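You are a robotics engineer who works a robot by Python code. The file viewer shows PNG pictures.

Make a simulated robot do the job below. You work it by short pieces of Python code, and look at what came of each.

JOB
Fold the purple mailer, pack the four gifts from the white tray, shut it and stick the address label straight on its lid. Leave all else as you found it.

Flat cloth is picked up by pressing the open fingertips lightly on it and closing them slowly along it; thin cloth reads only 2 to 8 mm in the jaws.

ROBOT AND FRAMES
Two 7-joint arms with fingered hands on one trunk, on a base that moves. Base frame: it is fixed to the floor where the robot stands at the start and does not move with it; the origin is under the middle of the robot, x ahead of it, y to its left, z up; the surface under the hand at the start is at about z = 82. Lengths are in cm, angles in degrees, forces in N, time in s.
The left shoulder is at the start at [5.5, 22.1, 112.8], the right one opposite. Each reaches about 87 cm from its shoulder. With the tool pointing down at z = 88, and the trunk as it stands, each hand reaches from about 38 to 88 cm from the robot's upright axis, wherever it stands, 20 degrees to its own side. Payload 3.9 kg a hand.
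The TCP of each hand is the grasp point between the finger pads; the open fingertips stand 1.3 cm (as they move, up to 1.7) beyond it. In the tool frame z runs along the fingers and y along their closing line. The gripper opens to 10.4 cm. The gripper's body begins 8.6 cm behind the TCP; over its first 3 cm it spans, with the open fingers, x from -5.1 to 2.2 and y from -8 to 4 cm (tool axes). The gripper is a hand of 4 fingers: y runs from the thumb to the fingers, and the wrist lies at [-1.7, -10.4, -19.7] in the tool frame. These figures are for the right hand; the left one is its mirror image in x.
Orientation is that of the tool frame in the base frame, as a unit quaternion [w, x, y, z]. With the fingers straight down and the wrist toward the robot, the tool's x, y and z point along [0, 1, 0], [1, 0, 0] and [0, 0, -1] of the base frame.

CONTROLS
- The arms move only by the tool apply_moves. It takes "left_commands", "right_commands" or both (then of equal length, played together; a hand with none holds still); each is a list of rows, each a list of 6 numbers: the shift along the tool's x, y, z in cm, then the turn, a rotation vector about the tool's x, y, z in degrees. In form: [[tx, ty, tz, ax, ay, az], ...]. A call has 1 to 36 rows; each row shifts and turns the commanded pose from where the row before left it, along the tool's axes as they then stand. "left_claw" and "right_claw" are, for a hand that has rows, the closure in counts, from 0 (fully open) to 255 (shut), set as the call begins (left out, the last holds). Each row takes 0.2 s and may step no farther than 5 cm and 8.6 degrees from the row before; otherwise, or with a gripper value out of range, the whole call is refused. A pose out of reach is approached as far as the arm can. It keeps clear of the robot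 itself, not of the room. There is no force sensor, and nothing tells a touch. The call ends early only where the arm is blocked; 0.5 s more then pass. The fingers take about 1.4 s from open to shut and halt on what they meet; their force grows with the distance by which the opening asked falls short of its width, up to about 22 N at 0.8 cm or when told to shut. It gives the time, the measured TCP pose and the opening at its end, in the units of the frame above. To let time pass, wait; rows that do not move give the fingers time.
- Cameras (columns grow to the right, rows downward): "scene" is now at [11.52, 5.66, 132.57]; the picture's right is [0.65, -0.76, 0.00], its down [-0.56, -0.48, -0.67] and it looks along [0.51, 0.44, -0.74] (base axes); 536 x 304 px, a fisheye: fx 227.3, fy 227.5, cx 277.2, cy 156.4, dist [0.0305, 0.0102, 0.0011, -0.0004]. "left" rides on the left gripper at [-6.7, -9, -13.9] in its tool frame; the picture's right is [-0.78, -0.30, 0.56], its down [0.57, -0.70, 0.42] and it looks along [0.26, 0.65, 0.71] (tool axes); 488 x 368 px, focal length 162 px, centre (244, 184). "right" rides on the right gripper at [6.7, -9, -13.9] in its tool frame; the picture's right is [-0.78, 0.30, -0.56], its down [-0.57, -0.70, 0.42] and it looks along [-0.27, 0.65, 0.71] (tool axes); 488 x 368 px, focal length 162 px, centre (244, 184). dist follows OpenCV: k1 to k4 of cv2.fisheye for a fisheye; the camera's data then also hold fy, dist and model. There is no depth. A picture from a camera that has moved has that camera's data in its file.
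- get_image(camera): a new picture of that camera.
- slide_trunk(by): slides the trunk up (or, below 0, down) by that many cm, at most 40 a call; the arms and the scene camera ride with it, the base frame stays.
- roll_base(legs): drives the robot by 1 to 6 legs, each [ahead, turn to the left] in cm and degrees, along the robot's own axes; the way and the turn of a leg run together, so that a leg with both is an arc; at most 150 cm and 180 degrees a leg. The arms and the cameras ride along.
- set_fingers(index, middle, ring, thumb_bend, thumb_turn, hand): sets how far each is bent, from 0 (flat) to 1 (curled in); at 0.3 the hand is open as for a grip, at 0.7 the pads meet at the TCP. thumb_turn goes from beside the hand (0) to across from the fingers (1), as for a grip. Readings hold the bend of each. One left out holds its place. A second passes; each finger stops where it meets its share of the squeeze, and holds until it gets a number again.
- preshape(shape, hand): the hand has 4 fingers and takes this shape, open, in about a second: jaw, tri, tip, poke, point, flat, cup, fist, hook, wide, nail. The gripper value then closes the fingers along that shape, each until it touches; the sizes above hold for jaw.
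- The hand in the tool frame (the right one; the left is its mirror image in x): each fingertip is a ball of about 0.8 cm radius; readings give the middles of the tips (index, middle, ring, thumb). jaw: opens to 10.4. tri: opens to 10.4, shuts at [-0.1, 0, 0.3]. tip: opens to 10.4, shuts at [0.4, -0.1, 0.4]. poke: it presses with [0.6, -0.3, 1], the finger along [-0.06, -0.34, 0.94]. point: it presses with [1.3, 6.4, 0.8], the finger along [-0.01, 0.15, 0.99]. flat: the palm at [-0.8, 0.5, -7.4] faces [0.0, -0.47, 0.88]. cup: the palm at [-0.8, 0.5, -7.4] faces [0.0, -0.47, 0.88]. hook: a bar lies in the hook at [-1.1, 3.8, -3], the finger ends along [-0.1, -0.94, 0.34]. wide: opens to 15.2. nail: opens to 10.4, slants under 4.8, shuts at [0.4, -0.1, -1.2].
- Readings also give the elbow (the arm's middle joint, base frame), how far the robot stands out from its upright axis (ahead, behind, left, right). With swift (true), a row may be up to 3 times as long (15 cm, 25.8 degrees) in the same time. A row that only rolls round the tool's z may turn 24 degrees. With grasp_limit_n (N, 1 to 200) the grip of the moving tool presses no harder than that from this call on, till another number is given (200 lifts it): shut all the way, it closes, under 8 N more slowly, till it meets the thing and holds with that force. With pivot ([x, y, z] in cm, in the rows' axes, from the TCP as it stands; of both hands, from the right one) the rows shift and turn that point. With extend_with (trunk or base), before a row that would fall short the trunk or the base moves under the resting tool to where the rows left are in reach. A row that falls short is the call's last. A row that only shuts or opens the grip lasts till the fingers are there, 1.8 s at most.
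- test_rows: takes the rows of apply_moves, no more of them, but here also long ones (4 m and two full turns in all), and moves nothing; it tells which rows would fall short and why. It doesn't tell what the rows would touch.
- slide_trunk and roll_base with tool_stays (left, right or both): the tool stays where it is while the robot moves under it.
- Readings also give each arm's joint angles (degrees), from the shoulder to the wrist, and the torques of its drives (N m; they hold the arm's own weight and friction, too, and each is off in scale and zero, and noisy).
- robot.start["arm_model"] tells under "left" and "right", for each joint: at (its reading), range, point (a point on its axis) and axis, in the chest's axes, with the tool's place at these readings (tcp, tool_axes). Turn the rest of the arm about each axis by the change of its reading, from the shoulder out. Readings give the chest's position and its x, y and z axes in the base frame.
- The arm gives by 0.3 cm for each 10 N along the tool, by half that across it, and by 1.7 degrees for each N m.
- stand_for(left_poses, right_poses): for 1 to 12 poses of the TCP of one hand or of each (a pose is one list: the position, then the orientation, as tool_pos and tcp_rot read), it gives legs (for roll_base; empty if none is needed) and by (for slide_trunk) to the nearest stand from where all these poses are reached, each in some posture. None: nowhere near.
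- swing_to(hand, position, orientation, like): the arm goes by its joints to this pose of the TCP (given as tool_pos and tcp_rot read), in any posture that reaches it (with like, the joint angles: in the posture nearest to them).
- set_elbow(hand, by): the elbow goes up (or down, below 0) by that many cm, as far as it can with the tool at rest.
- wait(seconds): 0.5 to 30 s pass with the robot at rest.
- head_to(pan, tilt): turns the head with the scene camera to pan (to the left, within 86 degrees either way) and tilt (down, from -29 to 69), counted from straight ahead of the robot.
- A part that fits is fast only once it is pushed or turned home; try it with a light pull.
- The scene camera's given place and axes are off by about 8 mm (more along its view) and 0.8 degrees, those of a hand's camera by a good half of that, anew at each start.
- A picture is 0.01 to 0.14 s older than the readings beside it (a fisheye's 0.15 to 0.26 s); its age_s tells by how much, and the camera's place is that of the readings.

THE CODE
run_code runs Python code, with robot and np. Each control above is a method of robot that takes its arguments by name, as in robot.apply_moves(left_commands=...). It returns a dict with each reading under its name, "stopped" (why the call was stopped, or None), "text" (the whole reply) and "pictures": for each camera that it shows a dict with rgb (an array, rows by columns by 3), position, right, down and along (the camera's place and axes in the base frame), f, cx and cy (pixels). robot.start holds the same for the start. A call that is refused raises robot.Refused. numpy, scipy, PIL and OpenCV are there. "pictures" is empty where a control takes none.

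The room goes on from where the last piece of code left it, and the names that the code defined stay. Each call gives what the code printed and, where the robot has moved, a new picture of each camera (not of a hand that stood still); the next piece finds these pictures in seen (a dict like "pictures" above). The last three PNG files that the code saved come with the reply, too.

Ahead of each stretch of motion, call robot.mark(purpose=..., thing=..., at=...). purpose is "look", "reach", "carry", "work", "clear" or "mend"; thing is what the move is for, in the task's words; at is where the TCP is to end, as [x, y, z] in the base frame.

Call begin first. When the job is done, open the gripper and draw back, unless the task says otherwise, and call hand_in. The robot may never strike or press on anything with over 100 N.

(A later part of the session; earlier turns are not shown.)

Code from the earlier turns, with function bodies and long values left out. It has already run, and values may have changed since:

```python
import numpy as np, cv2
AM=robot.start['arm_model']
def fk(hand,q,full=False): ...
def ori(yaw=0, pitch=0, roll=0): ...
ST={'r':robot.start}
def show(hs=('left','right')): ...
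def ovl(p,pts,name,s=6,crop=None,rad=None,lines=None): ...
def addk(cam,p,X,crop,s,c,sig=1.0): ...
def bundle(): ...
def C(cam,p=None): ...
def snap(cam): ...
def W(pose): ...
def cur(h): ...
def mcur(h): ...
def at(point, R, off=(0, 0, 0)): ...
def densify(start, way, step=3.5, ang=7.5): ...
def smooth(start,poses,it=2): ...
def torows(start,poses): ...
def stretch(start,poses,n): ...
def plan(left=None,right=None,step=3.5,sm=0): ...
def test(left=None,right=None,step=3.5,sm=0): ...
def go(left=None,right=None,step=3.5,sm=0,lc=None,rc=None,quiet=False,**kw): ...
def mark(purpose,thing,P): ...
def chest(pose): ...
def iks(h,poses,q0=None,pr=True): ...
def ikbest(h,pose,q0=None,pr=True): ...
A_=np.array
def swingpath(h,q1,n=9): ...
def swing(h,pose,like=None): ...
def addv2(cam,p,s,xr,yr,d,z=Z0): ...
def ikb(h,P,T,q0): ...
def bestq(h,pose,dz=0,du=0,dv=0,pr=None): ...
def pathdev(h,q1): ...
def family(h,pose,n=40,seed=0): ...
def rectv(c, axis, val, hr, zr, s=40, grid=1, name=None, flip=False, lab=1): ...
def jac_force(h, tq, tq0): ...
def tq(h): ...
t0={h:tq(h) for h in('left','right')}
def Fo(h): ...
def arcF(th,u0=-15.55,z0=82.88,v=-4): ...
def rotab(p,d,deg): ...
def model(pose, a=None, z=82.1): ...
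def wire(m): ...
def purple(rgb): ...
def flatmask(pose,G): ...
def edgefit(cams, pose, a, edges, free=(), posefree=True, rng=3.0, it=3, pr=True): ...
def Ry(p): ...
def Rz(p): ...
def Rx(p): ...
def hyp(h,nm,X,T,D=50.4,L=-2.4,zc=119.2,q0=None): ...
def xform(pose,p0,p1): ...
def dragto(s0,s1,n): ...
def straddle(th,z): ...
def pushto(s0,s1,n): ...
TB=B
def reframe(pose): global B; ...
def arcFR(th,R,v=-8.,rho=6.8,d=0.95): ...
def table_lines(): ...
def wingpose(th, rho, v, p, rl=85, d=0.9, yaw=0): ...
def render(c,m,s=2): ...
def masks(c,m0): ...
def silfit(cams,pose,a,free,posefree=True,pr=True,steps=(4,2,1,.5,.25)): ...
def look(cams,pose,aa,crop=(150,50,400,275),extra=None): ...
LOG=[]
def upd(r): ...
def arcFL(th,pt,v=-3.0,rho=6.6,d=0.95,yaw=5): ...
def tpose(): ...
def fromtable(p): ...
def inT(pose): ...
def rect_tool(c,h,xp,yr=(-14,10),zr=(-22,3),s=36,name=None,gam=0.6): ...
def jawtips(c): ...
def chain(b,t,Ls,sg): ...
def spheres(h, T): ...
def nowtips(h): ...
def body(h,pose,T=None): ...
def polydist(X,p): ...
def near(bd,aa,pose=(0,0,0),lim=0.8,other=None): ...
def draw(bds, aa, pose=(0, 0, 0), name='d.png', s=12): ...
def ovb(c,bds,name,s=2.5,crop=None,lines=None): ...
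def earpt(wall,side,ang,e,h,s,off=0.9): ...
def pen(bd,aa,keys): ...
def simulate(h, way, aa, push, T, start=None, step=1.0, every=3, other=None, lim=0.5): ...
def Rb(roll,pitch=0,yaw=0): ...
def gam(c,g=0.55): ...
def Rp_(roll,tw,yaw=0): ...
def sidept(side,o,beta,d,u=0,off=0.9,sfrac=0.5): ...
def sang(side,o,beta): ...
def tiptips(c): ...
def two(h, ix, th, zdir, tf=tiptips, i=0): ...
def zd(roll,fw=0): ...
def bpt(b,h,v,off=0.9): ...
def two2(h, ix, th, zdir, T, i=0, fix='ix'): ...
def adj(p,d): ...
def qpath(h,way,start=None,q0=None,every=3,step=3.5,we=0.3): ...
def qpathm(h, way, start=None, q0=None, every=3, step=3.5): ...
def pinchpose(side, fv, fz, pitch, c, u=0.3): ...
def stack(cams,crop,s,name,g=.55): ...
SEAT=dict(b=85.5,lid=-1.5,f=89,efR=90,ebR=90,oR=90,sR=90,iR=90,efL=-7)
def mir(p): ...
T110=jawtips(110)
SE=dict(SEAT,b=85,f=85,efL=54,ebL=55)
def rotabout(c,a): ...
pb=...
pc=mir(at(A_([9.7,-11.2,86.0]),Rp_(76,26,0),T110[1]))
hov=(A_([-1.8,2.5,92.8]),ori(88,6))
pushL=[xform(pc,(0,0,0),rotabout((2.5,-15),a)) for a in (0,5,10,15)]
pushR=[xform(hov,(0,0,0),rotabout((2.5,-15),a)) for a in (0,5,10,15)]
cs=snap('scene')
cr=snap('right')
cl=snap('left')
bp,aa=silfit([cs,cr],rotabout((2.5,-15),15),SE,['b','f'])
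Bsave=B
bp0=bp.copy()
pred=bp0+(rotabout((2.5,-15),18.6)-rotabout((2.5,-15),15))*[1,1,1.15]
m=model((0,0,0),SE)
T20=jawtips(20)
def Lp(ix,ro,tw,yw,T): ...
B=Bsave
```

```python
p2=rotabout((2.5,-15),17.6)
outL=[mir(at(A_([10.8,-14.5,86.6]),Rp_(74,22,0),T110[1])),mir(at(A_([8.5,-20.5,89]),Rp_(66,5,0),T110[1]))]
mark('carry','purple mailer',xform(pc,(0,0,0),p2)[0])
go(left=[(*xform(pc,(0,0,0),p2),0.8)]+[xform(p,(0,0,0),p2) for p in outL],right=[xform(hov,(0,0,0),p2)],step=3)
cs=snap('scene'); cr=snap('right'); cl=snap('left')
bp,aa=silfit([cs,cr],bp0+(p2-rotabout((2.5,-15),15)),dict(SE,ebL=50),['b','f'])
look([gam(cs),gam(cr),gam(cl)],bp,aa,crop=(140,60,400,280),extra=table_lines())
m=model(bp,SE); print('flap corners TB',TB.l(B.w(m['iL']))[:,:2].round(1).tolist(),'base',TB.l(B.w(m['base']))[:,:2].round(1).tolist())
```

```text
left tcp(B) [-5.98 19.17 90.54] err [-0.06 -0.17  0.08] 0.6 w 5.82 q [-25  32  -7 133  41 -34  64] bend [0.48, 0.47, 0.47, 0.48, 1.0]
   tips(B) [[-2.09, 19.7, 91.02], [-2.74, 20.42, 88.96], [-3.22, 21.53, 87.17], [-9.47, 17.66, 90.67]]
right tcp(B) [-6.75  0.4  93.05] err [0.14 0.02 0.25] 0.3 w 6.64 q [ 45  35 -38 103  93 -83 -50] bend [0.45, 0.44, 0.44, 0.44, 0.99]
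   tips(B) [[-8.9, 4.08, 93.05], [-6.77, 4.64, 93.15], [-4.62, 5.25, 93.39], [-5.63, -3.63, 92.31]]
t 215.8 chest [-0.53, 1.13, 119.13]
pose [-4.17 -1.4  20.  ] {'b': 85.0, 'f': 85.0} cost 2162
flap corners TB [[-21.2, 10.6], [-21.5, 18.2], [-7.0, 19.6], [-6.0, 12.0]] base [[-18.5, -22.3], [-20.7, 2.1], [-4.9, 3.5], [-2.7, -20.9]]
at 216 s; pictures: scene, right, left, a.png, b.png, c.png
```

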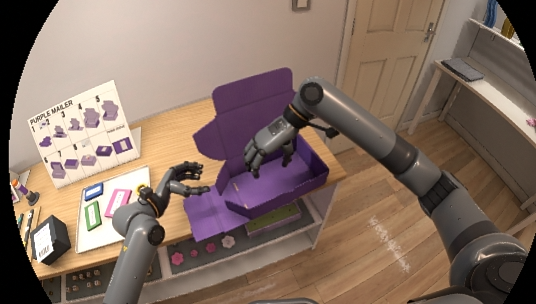

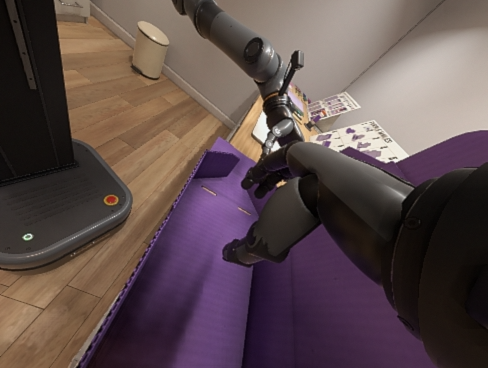

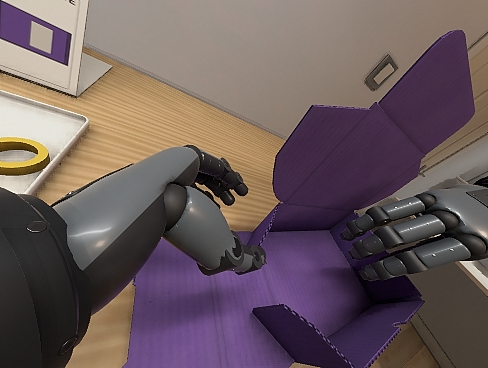

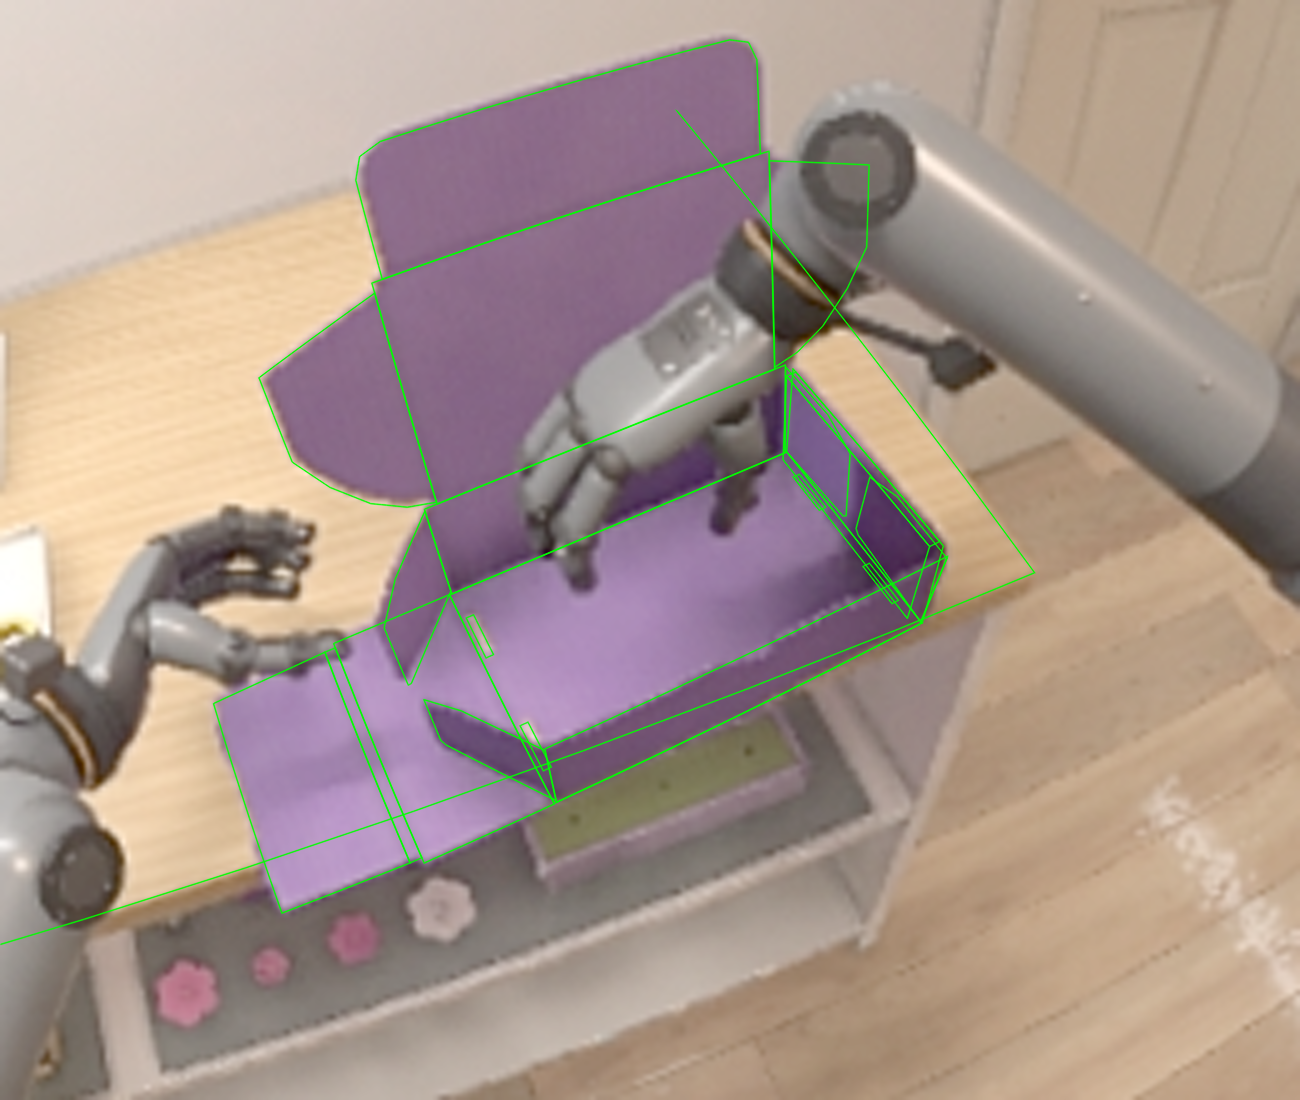

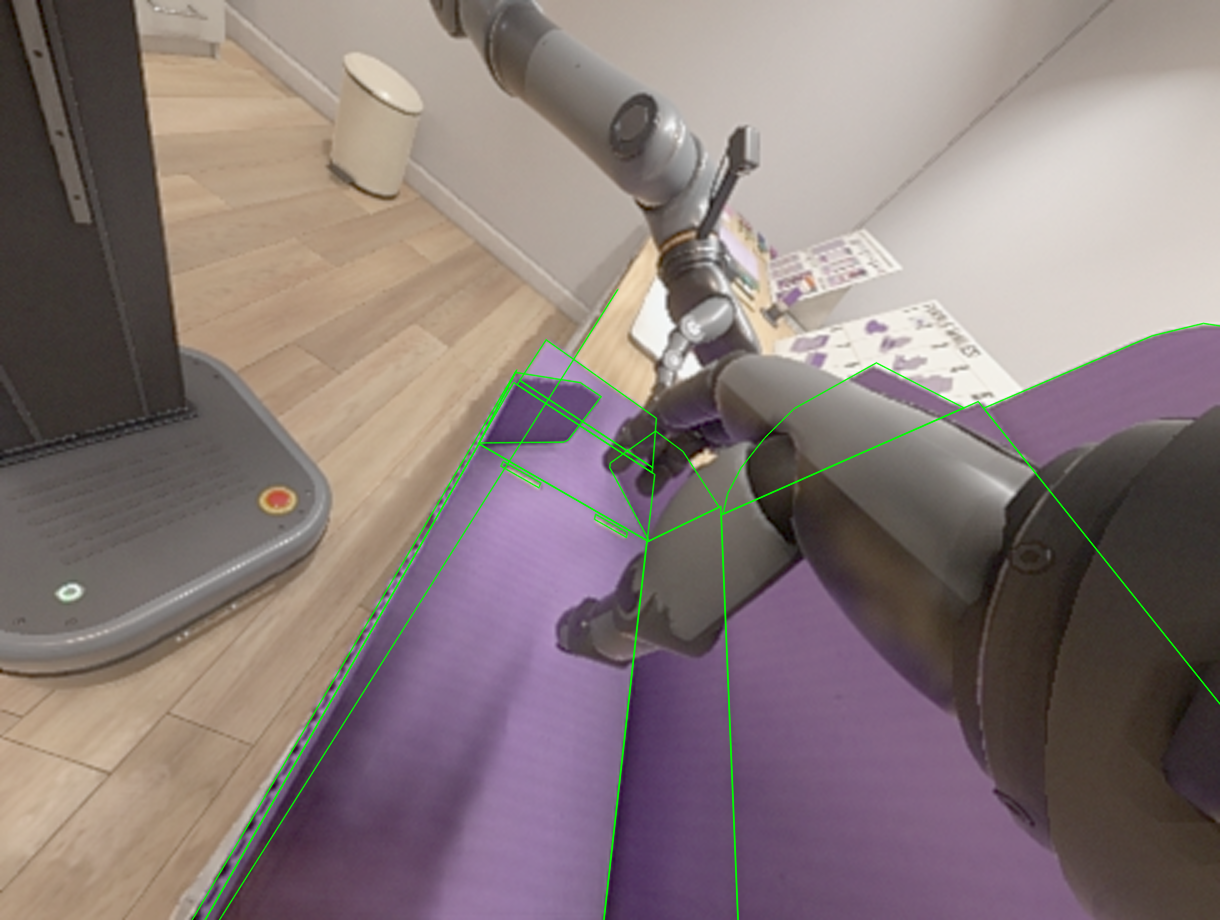

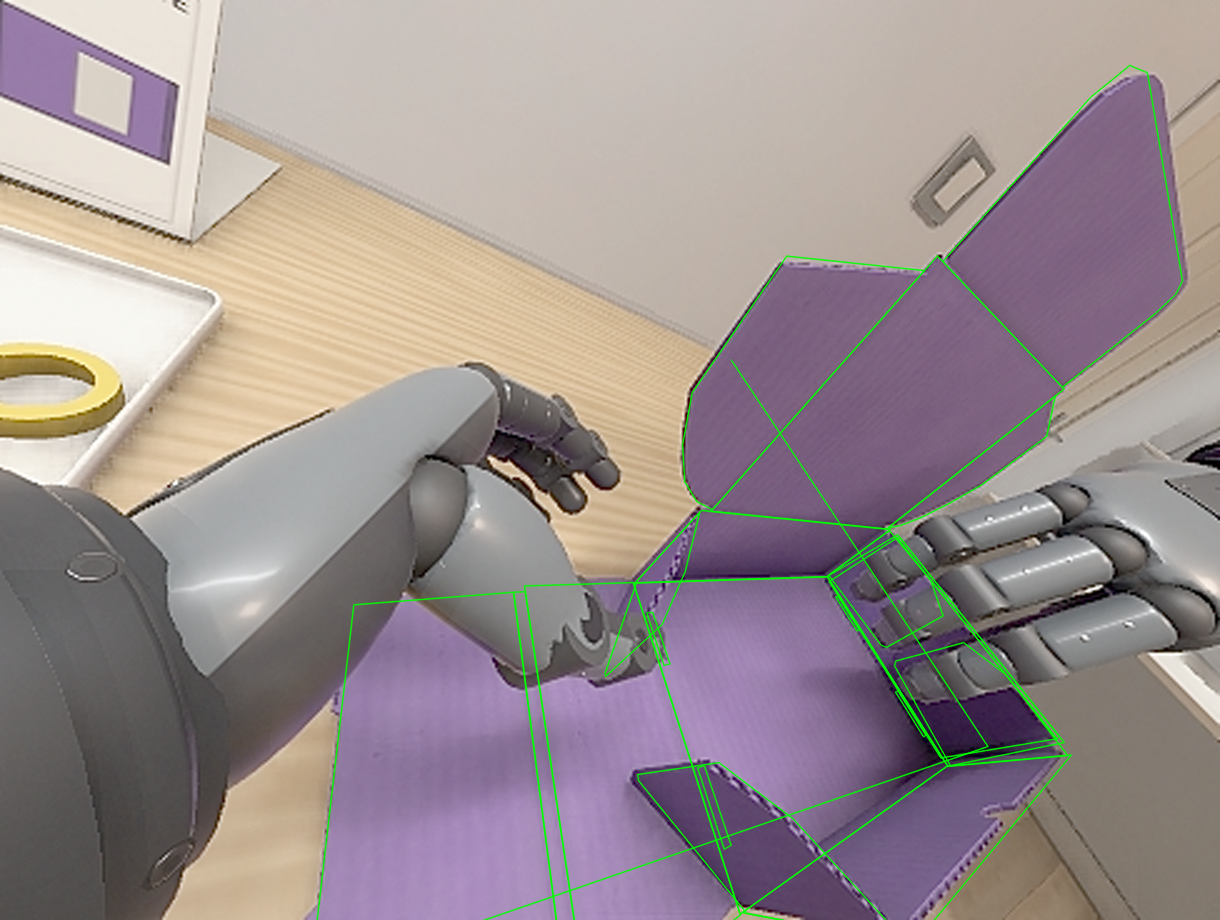

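```python
reframe(bp); print(tpose()); SE=dict(SE,ebL=47,efL=54,f=86); show()
T0=jawtips(0); T130=jawtips(130); LX=A_([-1,1,1])
hE=at(A_([0.0,8.4,83.0]),ori(90,27),T0[3])
wRh=[at(A_([-0.6,4,89]),ori(89,18),T0[3]),at(A_([0,8.4,87]),ori(90,27),T0[3]),hE]
simulate('right',wRh,SE,{},lambda s:jawtips(90*max(0,1-3*s)),every=3,lim=.8)
print((hE[0]+T0@hE[1].T).round(1).tolist())
thL_=T130[3]*LX
wLe=[at(A_([-3.5,27.5,89.5]),ori(-40,22,-28),thL_),at(A_([-6.1,31,84]),ori(-72,48,-2),thL_),at(A_([-6.1,30.3,80.4]),ori(-75,52),thL_),at(A_([-5.9,26.8,80.6]),ori(-75,52),thL_)]
print(); simulate('left',wLe,SE,{},130,every=4,lim=1.3,other=body('right',hE,0))
arcL=[(8,0,6.1,-5.9,-75,52),(22,3,6.1,-5.6,-76,47),(37,6,6.1,-5.2,-78,40),(52,9,6.1,-4.8,-80,32)]
wLs=[at(sidept(1,o,be,d,u),ori(yw,pi),thL_) for o,be,d,u,yw,pi in arcL]
Tc=T0.copy(); Tc[:3]=[[.7,-.3,-.8],[-1.1,-.3,-.8],[-3,-.4,-1.1]]; bRc=body('right',hE,Tc); print(near(bRc,dict(SE,efL=88,ebL=88,**sang(1,55,10))))
for (o,be,*_),p in zip(arcL,wLs): print(o,near(body('left',p,130),dict(SE,efL=88,ebL=88,**sang(1,o,be)),other=bRc,lim=1.3))
test(left=wLe+wLs,right=wRh); qpathm('left',wLe+wLs); qpathm('right',wRh);
X,r_,n_=body('left',wLe[2],130); Tt=TB.l(B.w(X)); print('wrist TB',Tt[n_=='wrist'].round(1).tolist(),'cam',Tt[n_=='cam'][-1].round(1))
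```

```text
[-11.7   -9.41   5.2 ]
left tcp(B) [ 5.33 19.95 90.54] err [-0.11 -0.14  0.08] 0.6 w 5.82 q [-25  32  -7 133  41 -34  64] bend [0.48, 0.47, 0.47, 0.48, 1.0]
   tips(B) [[9.16, 19.12, 91.02], [8.81, 20.01, 88.96], [8.73, 21.22, 87.17], [1.54, 19.72, 90.67]]
right tcp(B) [-1.81  2.57 93.05] err [ 0.14 -0.03  0.25] 0.3 w 6.64 q [ 45  35 -38 103  93 -83 -50] bend [0.45, 0.44, 0.44, 0.44, 0.99]
   tips(B) [[-2.57, 6.76, 93.05], [-0.38, 6.56, 93.15], [1.85, 6.4, 93.39], [-2.14, -1.6, 92.31]]
t 215.8 chest [-0.53, 1.13, 119.13]
0 [-1.8  3.5 92.6] {} {}
3 [-1.2  6.1 91.9] {} {}
6 [-0.7  8.8 91.2] {} {}
9 [-0.3 11.3 90.5] {} {}
12 [ 0.  13.7 89.8] {} {}
15 [ 0.  13.7 86.8] {} {}
16 [ 0.  13.7 85.8] {} {'base': (0.0, 'th3'), 'ebL': (0.7, 'ring3'), 'table': (0.2, 'th3')}
[[-1.2, 19.1, 88.2], [1.1, 19.2, 88.2], [3.5, 19.0, 88.5], [0.0, 8.4, 83.0]]

0 [ 5.1 20.4 90.5] {} {'hand': (0.4, 'th3', 'mid3')}
4 [ 3.6 21.8 90.6] {} {'hand': (1.9, 'th3', 'mid3')}
8 [ 2.2 23.2 90.6] {} {'hand': (2.6, 'ix3', 'ring3')}
12 [ 0.7 24.6 90.7] {} {}
16 [-0.7 26.  90.8] {} {}
20 [-1.9 26.8 89.7] {} {}
24 [-3.2 27.6 88.6] {} {}
28 [-4.4 28.4 87.5] {} {}
32 [-5.4 28.9 85.8] {} {}
36 [-5.5 27.6 83.3] {} {'iL': (1.0, 'th3')}
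39 [-5.4 24.9 83.4] {} {'iL': (0.2, 'th3'), 'table': (1.0, 'th3')}
{'base': (0.0, 'th3'), 'efL': (-0.2, 'ix3'), 'ebL': (-0.3, 'ring3'), 'oL': (0.5, 'mid2'), 'table': (0.2, 'th3')}
8 {'iL': (-0.2, 'th3')}
22 {'iL': (-0.0, 'th3')}
37 {'iL': (0.0, 'th3')}
52 {'iL': (-0.0, 'th3'), 'hand': (2.7, 'mid3', 'ix1')}
24 rows: every row is in reach
left fingertips at the last pose, as now bent (base frame): [[39.8, 15.0, 97.6], [41.5, 16.3, 97.6], [43.1, 17.8, 97.8], [36.5, 20.6, 93.7]]
right fingertips at the last pose, as now bent (base frame): [[41.7, 19.2, 87.6], [43.6, 20.3, 87.6], [45.6, 21.2, 87.8], [46.3, 13.3, 83.9]]
   0 [-27  36  -7 134  42 -31  59] 0.0
   3 [-33  49  -4 139  44 -26  47] 0.0
   6 [-43  64  -2 143  33 -16  45] 0.01
   9 [-49  69  -7 135  24  13  33] 0.0
   12 [-46  72 -16 124  14  36  22] 0.0
   15 [-34  66 -27 116  10  41  20] 0.0
   18 [-37  70 -21 126  11  32  23] 0.0
   21 [-38  81 -12 137  13  17  33] 0.0
   23 [-25  91 -15 142  16   6  41] 0.0
   0 [ 44  32 -39 101  94 -81 -52] 0.0
   3 [ 42  23 -39  93  98 -76 -60] 0.0
   6 [ 39  19 -40  85  99 -74 -68] 0.0
wrist TB [[-23.7, 33.7, 86.3], [-24.4, 35.7, 86.6], [-25.1, 37.6, 86.9], [-25.8, 39.6, 87.1]] cam [-31.9  31.9  84.9]
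at 216 s; pictures: scene
```

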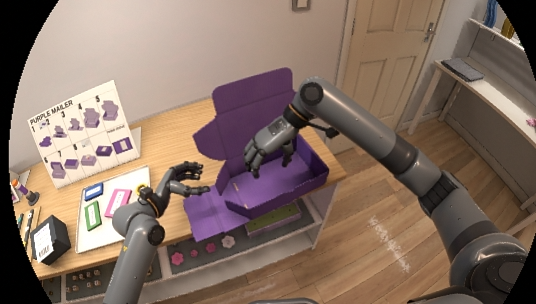

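```python
import inspect
np.set_printoptions(suppress=True,precision=2,linewidth=160)
def pw(w):
    for p in w: print(p[0].round(2), 'z',p[1][:,2].round(2),'y',p[1][:,1].round(2), p[2:] )
for n in ['wRh','wLe','wLs']: print(n); pw(globals()[n])
print(SE); show()
```

```text
wRh
[-0.5   9.67 90.95] z [ 0.01  0.31 -0.95] y [0.02 0.95 0.31] ()
[ 0.   13.7  89.81] z [ 0.    0.45 -0.89] y [0.   0.89 0.45] ()
[ 0.   13.7  85.81] z [ 0.    0.45 -0.89] y [0.   0.89 0.45] ()
wLe
[-0.7  26.05 90.79] z [ 0.01 -0.57 -0.82] y [ 0.82 -0.46  0.33] ()
[-5.36 29.01 86.66] z [ 0.21 -0.71 -0.67] y [ 0.23 -0.63  0.74] ()
[-5.6  28.43 83.2 ] z [ 0.2  -0.76 -0.62] y [ 0.16 -0.59  0.79] ()
[-5.4  24.93 83.4 ] z [ 0.2  -0.76 -0.62] y [ 0.16 -0.59  0.79] ()
wLs
[-5.4  25.01 86.05] z [ 0.2  -0.76 -0.62] y [ 0.16 -0.59  0.79] ()
[-5.07 23.97 89.71] z [ 0.18 -0.71 -0.68] y [ 0.16 -0.66  0.73] ()
[-4.69 21.71 93.12] z [ 0.13 -0.63 -0.77] y [ 0.16 -0.75  0.64] ()
[-4.32 18.48 95.74] z [ 0.09 -0.52 -0.85] y [ 0.15 -0.84  0.53] ()
{'b': 85, 'lid': -1.5, 'f': 86, 'efR': 90, 'ebR': 90, 'oR': 90, 'sR': 90, 'iR': 90, 'efL': 54, 'ebL': 47}
left tcp(B) [ 5.33 19.95 90.54] err [-0.11 -0.14  0.08] 0.6 w 5.82 q [-25  32  -7 133  41 -34  64] bend [0.48, 0.47, 0.47, 0.48, 1.0]
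   tips(B) [[9.16, 19.12, 91.02], [8.81, 20.01, 88.96], [8.73, 21.22, 87.17], [1.54, 19.72, 90.67]]
right tcp(B) [-1.81  2.57 93.05] err [ 0.14 -0.03  0.25] 0.3 w 6.64 q [ 45  35 -38 103  93 -83 -50] bend [0.45, 0.44, 0.44, 0.44, 0.99]
   tips(B) [[-2.57, 6.76, 93.05], [-0.38, 6.56, 93.15], [1.85, 6.4, 93.39], [-2.14, -1.6, 92.31]]
t 215.8 chest [-0.53, 1.13, 119.13]
at 216 s; pictures: none, as the robot has not moved
```

```python
cs,cl,cr=snap('scene'),snap('left'),snap('right')
look([cs,cl,cr],[0,0,0],SE,crop=(130,40,420,290))
```

```text
at 216 s; pictures: a.png, b.png, c.png
```

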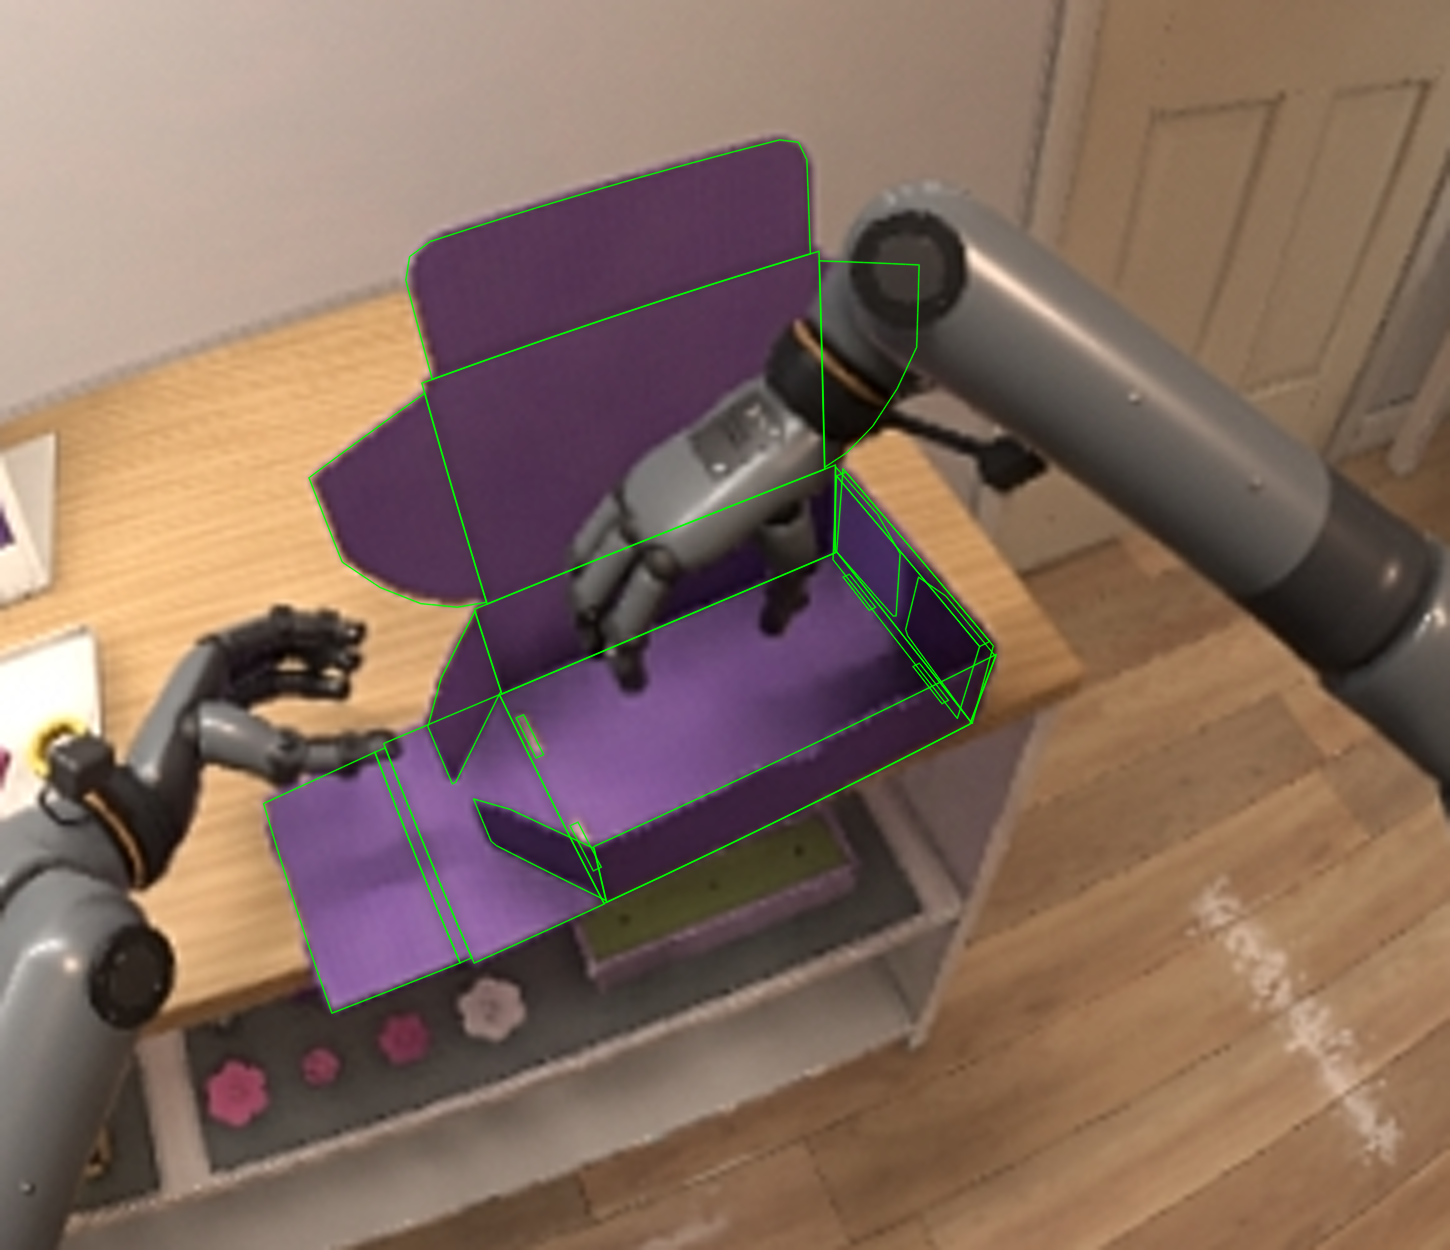

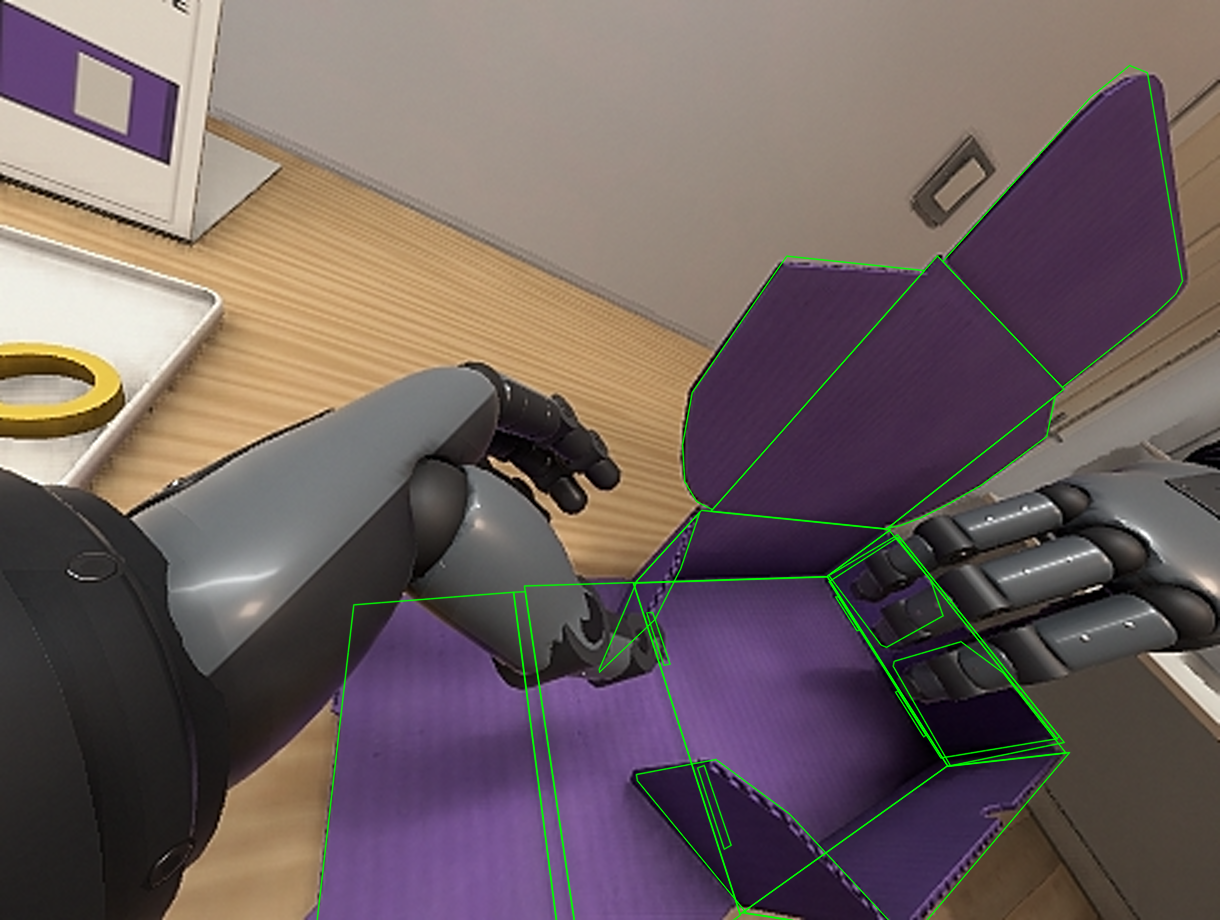

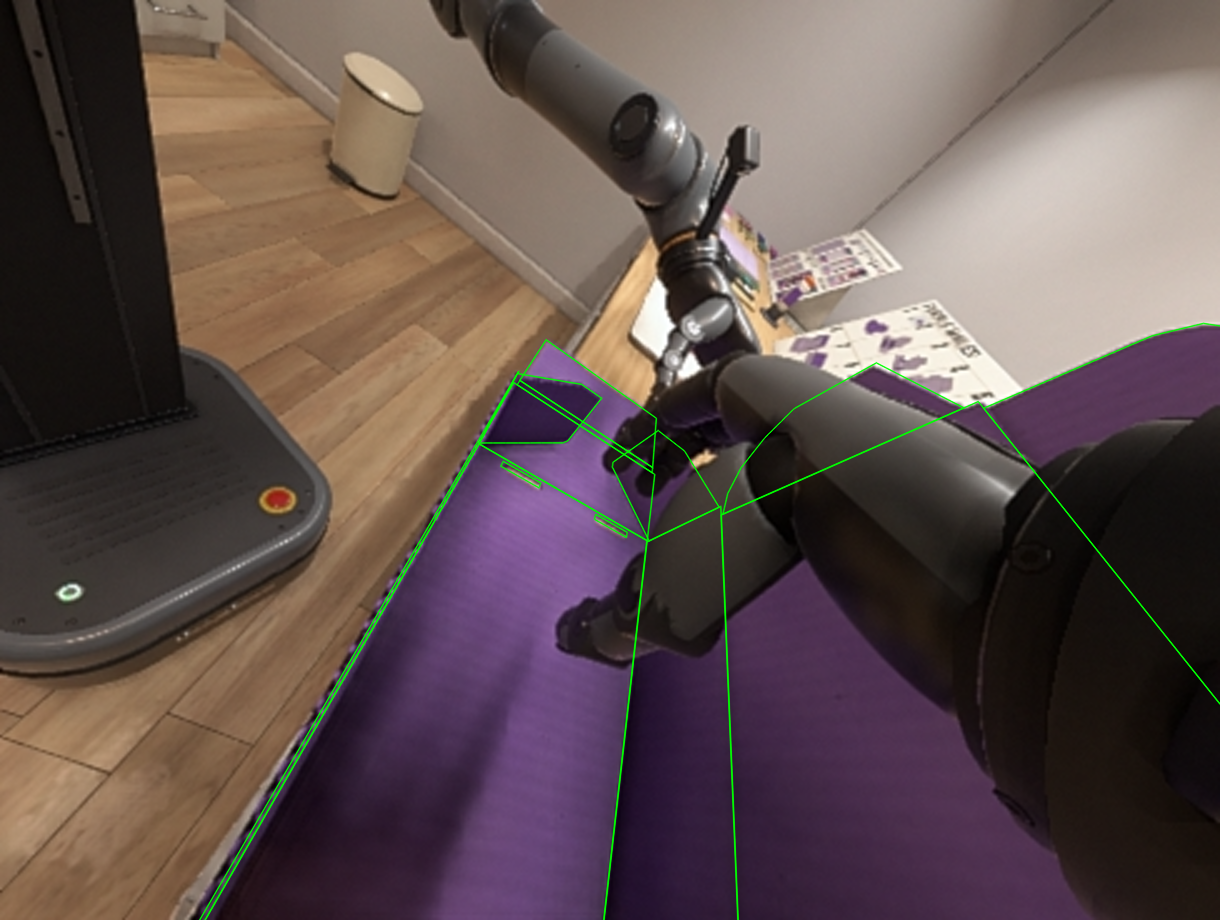

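```python
print(AM['left']['range'])
hd=np.radians(-25.2); fw=A_([np.cos(hd),np.sin(hd),0])
def sh(w,d): return [(p[0]+d,p[1])+tuple(p[2:]) for p in w]
pin=[pinchpose(1,7.1,90.3,11,95,2.),pinchpose(1,8.1,86.4,11,178,2.),pinchpose(1,10.5,84,11,205,2.)]
pre=[at(sidept(1,45,0,5.5,2.),ori(-90,45),jawtips(60)[1])]
for back in (0,8):
    d=fw*back
    print('back',back,'LEFT')
    st=cur('left') if back==0 else cur('left')
    qpathm('left',sh(wLe+wLs+pre+pin,d),start=st,every=3)
    print('RIGHT')
    qpathm('right',sh(wRh,d),every=3)
```

```text
[[-66.0, 170.0], [-23.0, 147.0], [-147.0, 147.0], [2.0, 144.0], [-164.0, 164.0], [-115.0, 115.0], [-172.0, 172.0]]
back 0 LEFT
   0 [-27  36  -7 134  42 -31  59] 0.0
   3 [-33  49  -4 139  44 -26  47] 0.0
   6 [-43  64  -2 143  33 -16  45] 0.01
   9 [-49  69  -7 135  24  13  33] 0.0
   12 [-46  72 -16 124  14  36  22] 0.0
   15 [-34  66 -27 116  10  41  20] 0.0
   18 [-37  70 -21 126  11  32  23] 0.0
   21 [-38  81 -12 137  13  17  33] 0.0
   24 [-23  92 -19 134  16  17  40] 0.0
   27 [ -6  83 -39 105   7  49  42] 0.01
   30 [ 25  87 -61 116 -16  21  73] 0.01
   33 [ 68  77 -98 111 -46  15 117] 0.0
   35 [ 58  76 -93 108 -44  14 109] 0.01
RIGHT
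   0 [ 44  32 -39 101  94 -81 -52] 0.0
   3 [ 42  23 -39  93  98 -76 -60] 0.0
   6 [ 39  19 -40  85  99 -74 -68] 0.0
back 8 LEFT
   0 [-24  36  -7 133  42 -32  60] 0.0
   3 [-23  48  -7 133  44 -29  48] 0.0
   6 [-21  58  -8 133  44 -27  37] 0.0
   9 [-27  73 -16 129  43   7  24] 0.01
   12 [-22  78 -30 119  30  33  18] 0.0
   15 [-13  71 -40 110  24  38  17] 0.0
   18 [-14  75 -35 119  26  29  19] 0.0
   21 [ -6  85 -33 129  28  15  29] 0.0
   24 [ 20  91 -56 124  24  18  40] 0.01
   27 [ 25  81 -66  94  16  50  42] 0.01
   30 [ 50  79 -83 102  -4  25  69] 0.01
   33 [  79   67 -109   97  -16   17   95] 0.0
   35 [  71   66 -105   95  -16   16   88] 0.0
RIGHT
   0 [ 47  30 -39  94  94 -82 -55] 0.0
   3 [ 54  16 -36  67 101 -82 -71] 0.0
   6 [ 53  10 -36  56 102 -81 -81] 0.0
at 216 s; pictures: none, as the robot has not moved
```

```python
for i,r in enumerate(LOG):
    if 'clock' in r and r['clock']>120:
        print(i,r['clock'],'L',np.round(r['left_joint angles']).astype(int),'R',np.round(r['right_joint angles']).astype(int),'Rw',r['right_gripper_width'],'Rtcp',np.round(r['right_tool_pos'],1),'ch',np.round(r['chest position'],1))
print([k for k in ST['r']])
```

```text
1 121.6 L [ 16  24 -43 114   3 -66  35] R [ 36  52 -50 109  72 -54 -19] Rw 6.26 Rtcp [53.3 -3.4 83.4] ch [ -1.    1.1 119.3]
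2 122.3 L [ 18  23 -43 112   3 -64  35] R [ 36  52 -50 108  71 -54 -19] Rw 6.26 Rtcp [53.3 -3.4 83.4] ch [ -1.1   1.  119.2]
3 123.0 L [ 18  23 -43 110   4 -63  34] R [ 36  52 -50 108  71 -54 -19] Rw 6.35 Rtcp [53.3 -3.4 83.4] ch [ -1.3   1.1 119.2]
4 125.2 L [ -5  32 -42 130 -11 -53  37] R [ 36  52 -50 109  72 -54 -19] Rw 6.35 Rtcp [53.3 -3.4 83.4] ch [ -1.    1.  119.2]
5 131.2 L [ -4  32 -42 130 -11 -53  37] R [ 36  52 -50 109  72 -54 -19] Rw 6.35 Rtcp [53.3 -3.4 83.4] ch [ -1.    1.  119.2]
6 133.2 L [  1  35 -39 133  -3 -58  36] R [ 36  52 -50 109  72 -54 -19] Rw 6.35 Rtcp [53.3 -3.4 83.4] ch [ -1.    1.2 119.2]
7 134.1 L [  1  35 -39 133  -3 -58  36] R [ 36  52 -50 109  72 -54 -19] Rw 6.35 Rtcp [53.3 -3.4 83.4] ch [ -1.    1.2 119.2]
8 135.3 L [ -1  45 -32 130  13 -46  28] R [ 36  52 -50 109  72 -54 -19] Rw 6.35 Rtcp [53.3 -3.4 83.4] ch [ -1.    1.2 119.2]
9 137.4 L [ -2  45 -32 130  13 -46  28] R [ 35  58 -44 121  67 -59  -1] Rw 6.48 Rtcp [51.8 -4.2 90.7] ch [ -0.7   1.  119.2]
10 139.5 L [ -6  17 -46 125 -34 -69  49] R [ 17  71 -16 106 109 -61   0] Rw 6.48 Rtcp [ 54.1 -19.7  95.1] ch [ -0.6   1.1 119.2]
11 142.0 L [  8  13 -41 115  -8 -87  43] R [ -5  74 -20 124  92 -22  31] Rw 7.63 Rtcp [ 49.1 -14.2  88.6] ch [ -1.    1.  119.3]
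12 144.7 L [  8  13 -41 115  -8 -87  42] R [ 14  55 -36 110  77 -17  48] Rw 7.74 Rtcp [56.8 -4.1 88.6] ch [ -0.9   0.9 119.3]
13 148.2 L [  8  13 -41 116  -9 -87  43] R [ 11  47 -26 102 107 -23  17] Rw 8.2 Rtcp [58.3 -5.4 88.4] ch [ -1.    0.8 119.2]
14 151.2 L [  8  13 -41 115  -8 -87  43] R [ 16  59 -32 104 109 -24  46] Rw 7.93 Rtcp [58.6 -9.1 89.7] ch [ -1.1   1.  119.2]
15 152.2 L [  8  13 -41 115  -8 -87  43] R [ 18  57 -38 107 105 -16  51] Rw 8.13 Rtcp [57.4 -3.9 90. ] ch [ -1.1   1.  119.2]
16 153.4 L [  8  13 -41 115  -8 -87  43] R [  9  54 -21 102 115 -29  28] Rw 7.94 Rtcp [ 57.9 -10.7  90. ] ch [ -1.    1.  119.2]
17 155.7 L [  8  13 -41 115  -8 -87  43] R [-22  13   9  96 127 -40 -38] Rw 7.74 Rtcp [ 49.  -18.3  78.7] ch [ -0.8   0.9 119.2]
18 158.1 L [  8  13 -41 115  -8 -87  43] R [-10  32   4 113 112 -46 -46] Rw 7.58 Rtcp [ 51.7 -12.7  91. ] ch [ -0.8   1.1 119.2]
19 160.3 L [  8  13 -41 115  -8 -87  43] R [-10  32   4 113 112 -46 -45] Rw 8.41 Rtcp [ 51.6 -12.6  91. ] ch [ -0.8   1.1 119.2]
20 166.4 L [  8  13 -41 115  -8 -87  43] R [ 40  43 -34  71 102 -60  62] Rw 7.76 Rtcp [66.3 -7.  88.4] ch [ -0.8   1.1 119.2]
21 167.8 L [  8  13 -41 115  -8 -87  43] R [ 48  33 -32  50 108 -71  53] Rw 7.83 Rtcp [66.8 -4.2 87.6] ch [ -0.8   1.1 119.2]
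22 169.6 L [ 12  12 -38 111  -5 -86  42] R [ 34  46 -34  82 107 -55  71] Rw 8.17 Rtcp [62.7 -4.1 89.6] ch [ -0.8   1.  119.1]
23 171.6 L [ 12  12 -38 111  -5 -86  42] R [ 20  47 -43 106  25 -34 122] Rw 8.52 Rtcp [62.4 -2.6 88.6] ch [ -0.8   1.  119.1]
24 176.4 L [ 12  12 -38 111  -5 -86  42] R [ 69  60 -85 112  45 -30  53] Rw 8.62 Rtcp [57.8  4.  91.8] ch [ -0.8   1.  119.2]
25 178.0 L [ 12  12 -38 111  -5 -86  42] R [ 30  32 -36 110  41 -63  16] Rw 8.56 Rtcp [57.6  4.  91.6] ch [ -0.8   1.  119.2]
26 181.2 L [ 12  12 -38 111  -5 -86  42] R [ 48  40 -41  97  80 -81 -36] Rw 2.96 Rtcp [55.9 -1.7 91.4] ch [ -0.8   1.  119.2]
27 182.9 L [ 12  12 -38 111  -5 -86  42] R [ 36  43 -30  96  93 -73 -52] Rw 6.52 Rtcp [56.2 -3.8 90. ] ch [ -0.8   1.  119.2]
28 184.1 L [ 12  12 -38 111  -5 -86  42] R [ 37  42 -32  96  90 -73 -50] Rw 4.58 Rtcp [56.1 -3.2 88.6] ch [ -0.8   1.  119.2]
29 185.2 L [ 12  12 -38 111  -5 -86  42] R [ 38  41 -36  95  85 -73 -48] Rw 3.44 Rtcp [56.1 -3.4 86.8] ch [ -0.9   1.  119.2]
30 187.0 L [ 12  12 -38 111  -5 -86  42] R [ 39  42 -37  95  84 -74 -48] Rw 2.27 Rtcp [56.1 -4.2 86.3] ch [ -1.1   1.  119.2]
31 188.5 L [ 12  12 -38 111  -5 -86  42] R [ 39  42 -37  95  84 -75 -47] Rw 1.57 Rtcp [56.2 -4.4 86.6] ch [ -0.7   1.  119.2]
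32 190.4 L [ 12  12 -38 111  -5 -86  42] R [ 39  40 -39  93  81 -73 -47] Rw 2.05 Rtcp [56.3 -4.2 84.3] ch [ -0.7   1.  119.2]
33 191.6 L [ 12  12 -38 111  -5 -86  42] R [ 39  41 -39  94  81 -74 -47] Rw 0.78 Rtcp [56.2 -4.2 84.5] ch [ -0.7   1.1 119.2]
34 193.6 L [ 25   8 -63 110 -24 -92  66] R [ 39  41 -39  94  82 -74 -47] Rw 0.28 Rtcp [56.4 -4.4 84.5] ch [ -0.7   1.  119.3]
35 195.3 L [ 24   9 -65 108 -27 -89  68] R [ 39  41 -39  93  81 -74 -48] Rw 0.28 Rtcp [56.4 -4.4 84.4] ch [ -0.9   1.1 119.3]
36 196.4 L [ 24  11 -65 110 -26 -88  69] R [ 39  41 -39  93  81 -74 -48] Rw 0.29 Rtcp [56.4 -4.4 84.4] ch [ -0.9   0.9 119.3]
37 199.1 L [  4  30 -29 137  15 -78  46] R [ 43  43 -34  99  85 -79 -40] Rw 5.9 Rtcp [56.3 -3.  92.6] ch [ -0.7   1.  119.3]
38 201.9 L [ -9  27   1 117  68 -56  25] R [ 47  25 -48  84  73 -67 -39] Rw 6.67 Rtcp [55.6  9.5 83.6] ch [ -1.    0.9 119.3]
39 204.7 L [  6  22  -2 100  72 -52  22] R [ 46  25 -48  85  73 -67 -39] Rw 6.71 Rtcp [55.6  9.5 83.6] ch [ -1.    0.9 119.3]
40 206.7 L [ 17  23   6  78  89 -58  18] R [ 46  25 -48  85  73 -67 -39] Rw 6.72 Rtcp [55.6  9.5 83.6] ch [ -1.    0.9 119.3]
41 209.1 L [  6  19   2  95  88 -58  18] R [ 47  25 -47  85  73 -67 -39] Rw 6.24 Rtcp [55.6  9.5 83.5] ch [ -0.8   1.1 119.2]
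42 211.9 L [ 11  19  -6  99  60 -56  60] R [ 47  31 -42  96  81 -73 -37] Rw 6.64 Rtcp [53.8  8.7 91.2] ch [ -0.6   1.1 119.1]
43 213.8 L [ -9  13 -12 120  33 -49  79] R [ 45  34 -39 102  91 -81 -48] Rw 6.64 Rtcp [49.   6.3 93.1] ch [ -0.6   1.  119.2]
44 215.8 L [-25  32  -7 133  41 -34  64] R [ 45  35 -38 103  93 -83 -50] Rw 6.64 Rtcp [48.4  5.7 93. ] ch [ -0.5   1.1 119.1]
['stopped', 'text', 'clock', 'left_tool_pos', 'left_tcp_rot', 'left_gripper_width', 'left_shape', 'left_bend', 'left_fingertips', 'left_joint angles', 'left_joint torques', 'left_elbow', 'right_tool_pos', 'right_tcp_rot', 'right_gripper_width', 'right_shape', 'right_bend', 'right_fingertips', 'right_joint angles', 'right_joint torques', 'right_elbow', "left joints allow a turn about the tool's z of", "right joints allow a turn about the tool's z of", 'trunk travel left (down, up)', 'robot x, y, heading', 'stands out', 'chest position', 'chest axes', 'head pan, tilt', 'pictures']
at 216 s; pictures: none, as the robot has not moved
```

```python
def simul2(wl,wr,Tl,Tr,aa,step=3.5,sm=0,lim=0.8,every=1):
    pl,n=plan(wl,wr,step,sm)
    for i in range(0,n,every):
        pL=pl['left'][i] if 'left' in pl else cur('left'); pR=pl['right'][i] if 'right' in pl else cur('right')
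        bl=body('left',pL,Tl(i/n) if callable(Tl) else Tl); br=body('right',pR,Tr(i/n) if callable(Tr) else Tr)
        print(i,'L',pL[0].round(1),near(bl,aa,lim=lim,other=br),'| R',pR[0].round(1),near(br,aa,lim=lim))
simul2(wLe,wRh,130,lambda s:90*max(0,1-s*2.5),SE,sm=1)
draw([body('left',wLe[-1],130),body('right',hE,0)],SE)
```

```text
0 L [ 4.6 20.9 90.5] {} | R [-1.8  3.6 92.5] {}
1 L [ 3.7 21.8 90.6] {} | R [-1.6  4.5 92.3] {}
2 L [ 2.8 22.6 90.6] {} | R [-1.4  5.5 92. ] {}
3 L [ 1.9 23.5 90.6] {} | R [-1.2  6.5 91.8] {}
4 L [ 1.1 24.3 90.7] {} | R [-1.   7.5 91.5] {}
5 L [ 0.2 25.2 90.7] {} | R [-0.8  8.4 91.3] {}
6 L [-0.7 26.  90.6] {} | R [-0.6  9.3 91. ] {}
7 L [-1.5 26.5 90.1] {} | R [-0.5 10.2 90.8] {}
8 L [-2.3 27.  89.4] {} | R [-0.3 11.1 90.6] {}
9 L [-3.  27.5 88.7] {} | R [-0.2 11.9 90.3] {}
10 L [-3.8 28.  88. ] {} | R [-0.2 12.5 89.9] {}
11 L [-4.6 28.5 87.3] {} | R [-0.1 13.1 89.5] {}
12 L [-5.2 28.8 86.4] {} | R [-0.  13.4 88.9] {}
13 L [-5.5 28.7 84.9] {} | R [-0.  13.6 88.2] {}
14 L [-5.5 28.1 83.7] {} | R [ 0.  13.7 87.5] {}
15 L [-5.5 26.7 83.3] {'iL': (0.7, 'th3')} | R [ 0.  13.7 86.6] {}
16 L [-5.4 24.9 83.4] {'iL': (0.2, 'th3')} | R [ 0.  13.7 85.8] {'base': (0.0, 'th3'), 'ebL': (0.7, 'ring3'), 'table': (0.2, 'th3')}
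at 216 s; pictures: d.png
```

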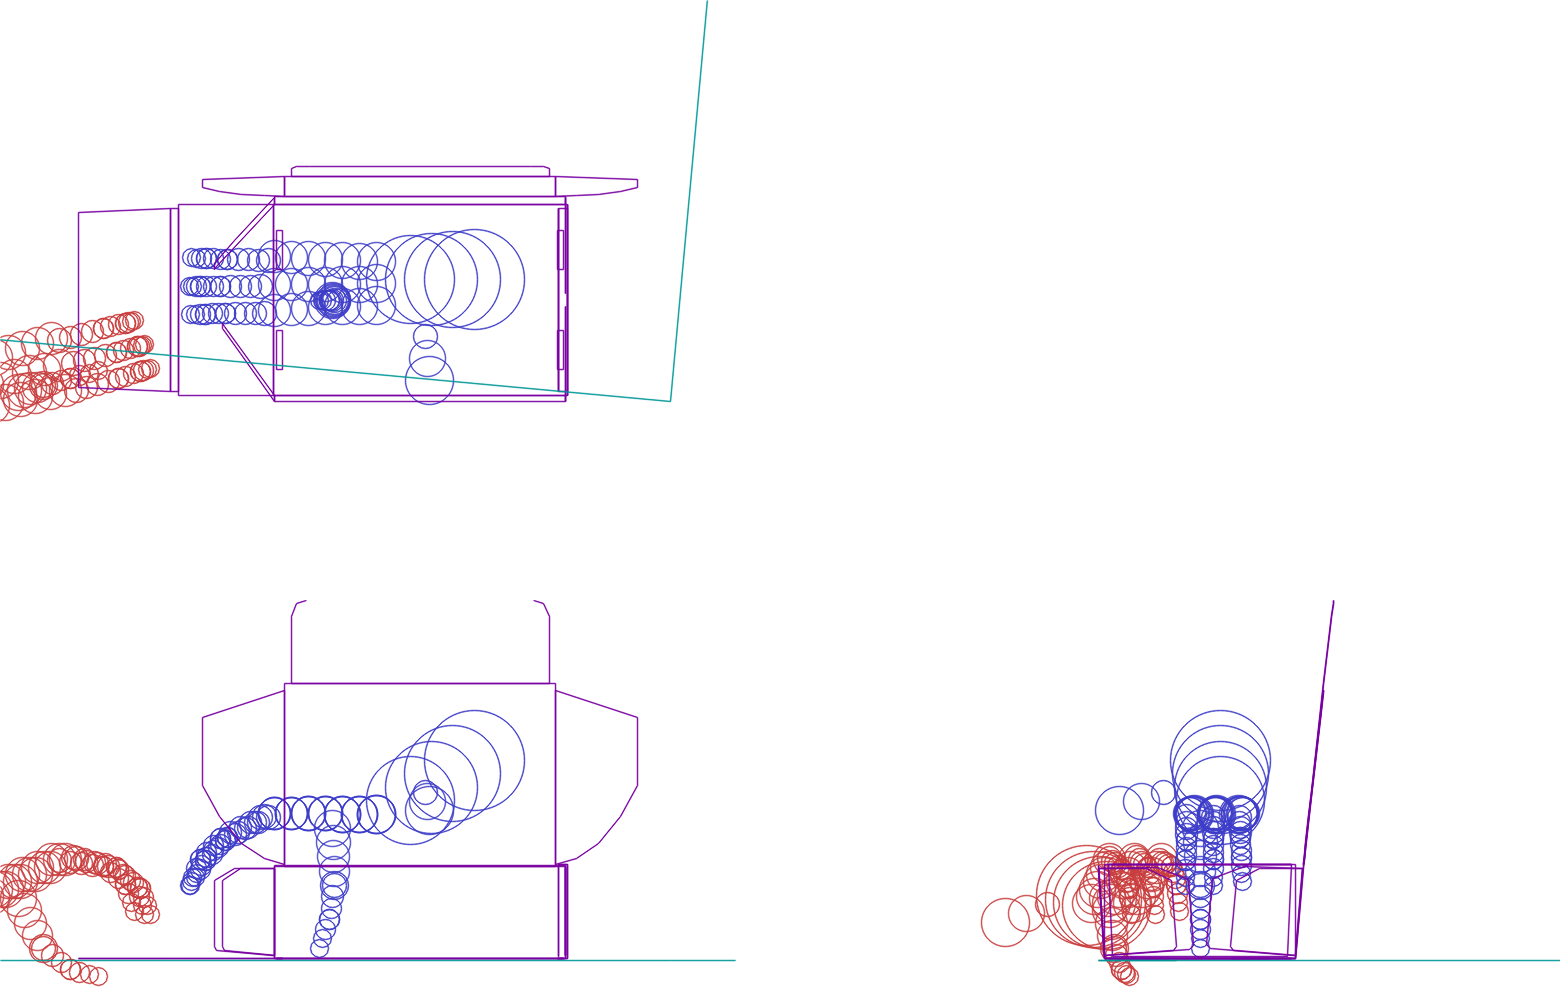

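```python
mark('reach','purple mailer left side wall',wLe[-1][0])
test(left=wLe,right=wRh,sm=1)
go(left=wLe,right=wRh,sm=1,lc=130,rc=0)
t0['right']=tq('right'); t0['left']=tq('left')
cs,cl,cr=snap('scene'),snap('left'),snap('right')
look([cs,cl,cr],[0,0,0],SE,crop=(130,40,420,290))
```

```text
17 rows: every row is in reach
left fingertips at the last pose, as now bent (base frame): [[35.4, 20.8, 86.3], [36.9, 22.3, 86.3], [38.3, 24.0, 86.5], [32.8, 24.9, 80.5]]
right fingertips at the last pose, as now bent (base frame): [[41.7, 19.2, 87.6], [43.6, 20.2, 87.6], [45.6, 21.2, 87.8], [46.3, 13.2, 83.9]]
left tcp(B) [-5.57 24.92 83.41] err [-0.17 -0.01  0.01] 0.6 w 5.07 q [-29  71 -33 119  21  38  11] bend [0.51, 0.5, 0.5, 0.5, 1.0]
   tips(B) [[-5.99, 22.38, 85.77], [-3.93, 22.89, 85.87], [-2.0, 23.68, 85.92], [-6.14, 26.85, 80.43]]
right tcp(B) [ 0.08 13.76 86.01] err [0.08 0.06 0.2 ] 0.2 w 9.72 q [ 40  18 -40  85  98 -75 -68] bend [0.3, 0.3, 0.3, 0.35, 0.98]
   tips(B) [[-1.1, 19.12, 88.36], [1.19, 19.28, 88.3], [3.59, 19.08, 88.71], [0.08, 8.48, 83.1]]
t 219.7 chest [-0.64, 1.09, 119.12]
at 220 s; pictures: scene, right, left, a.png, b.png, c.png
```

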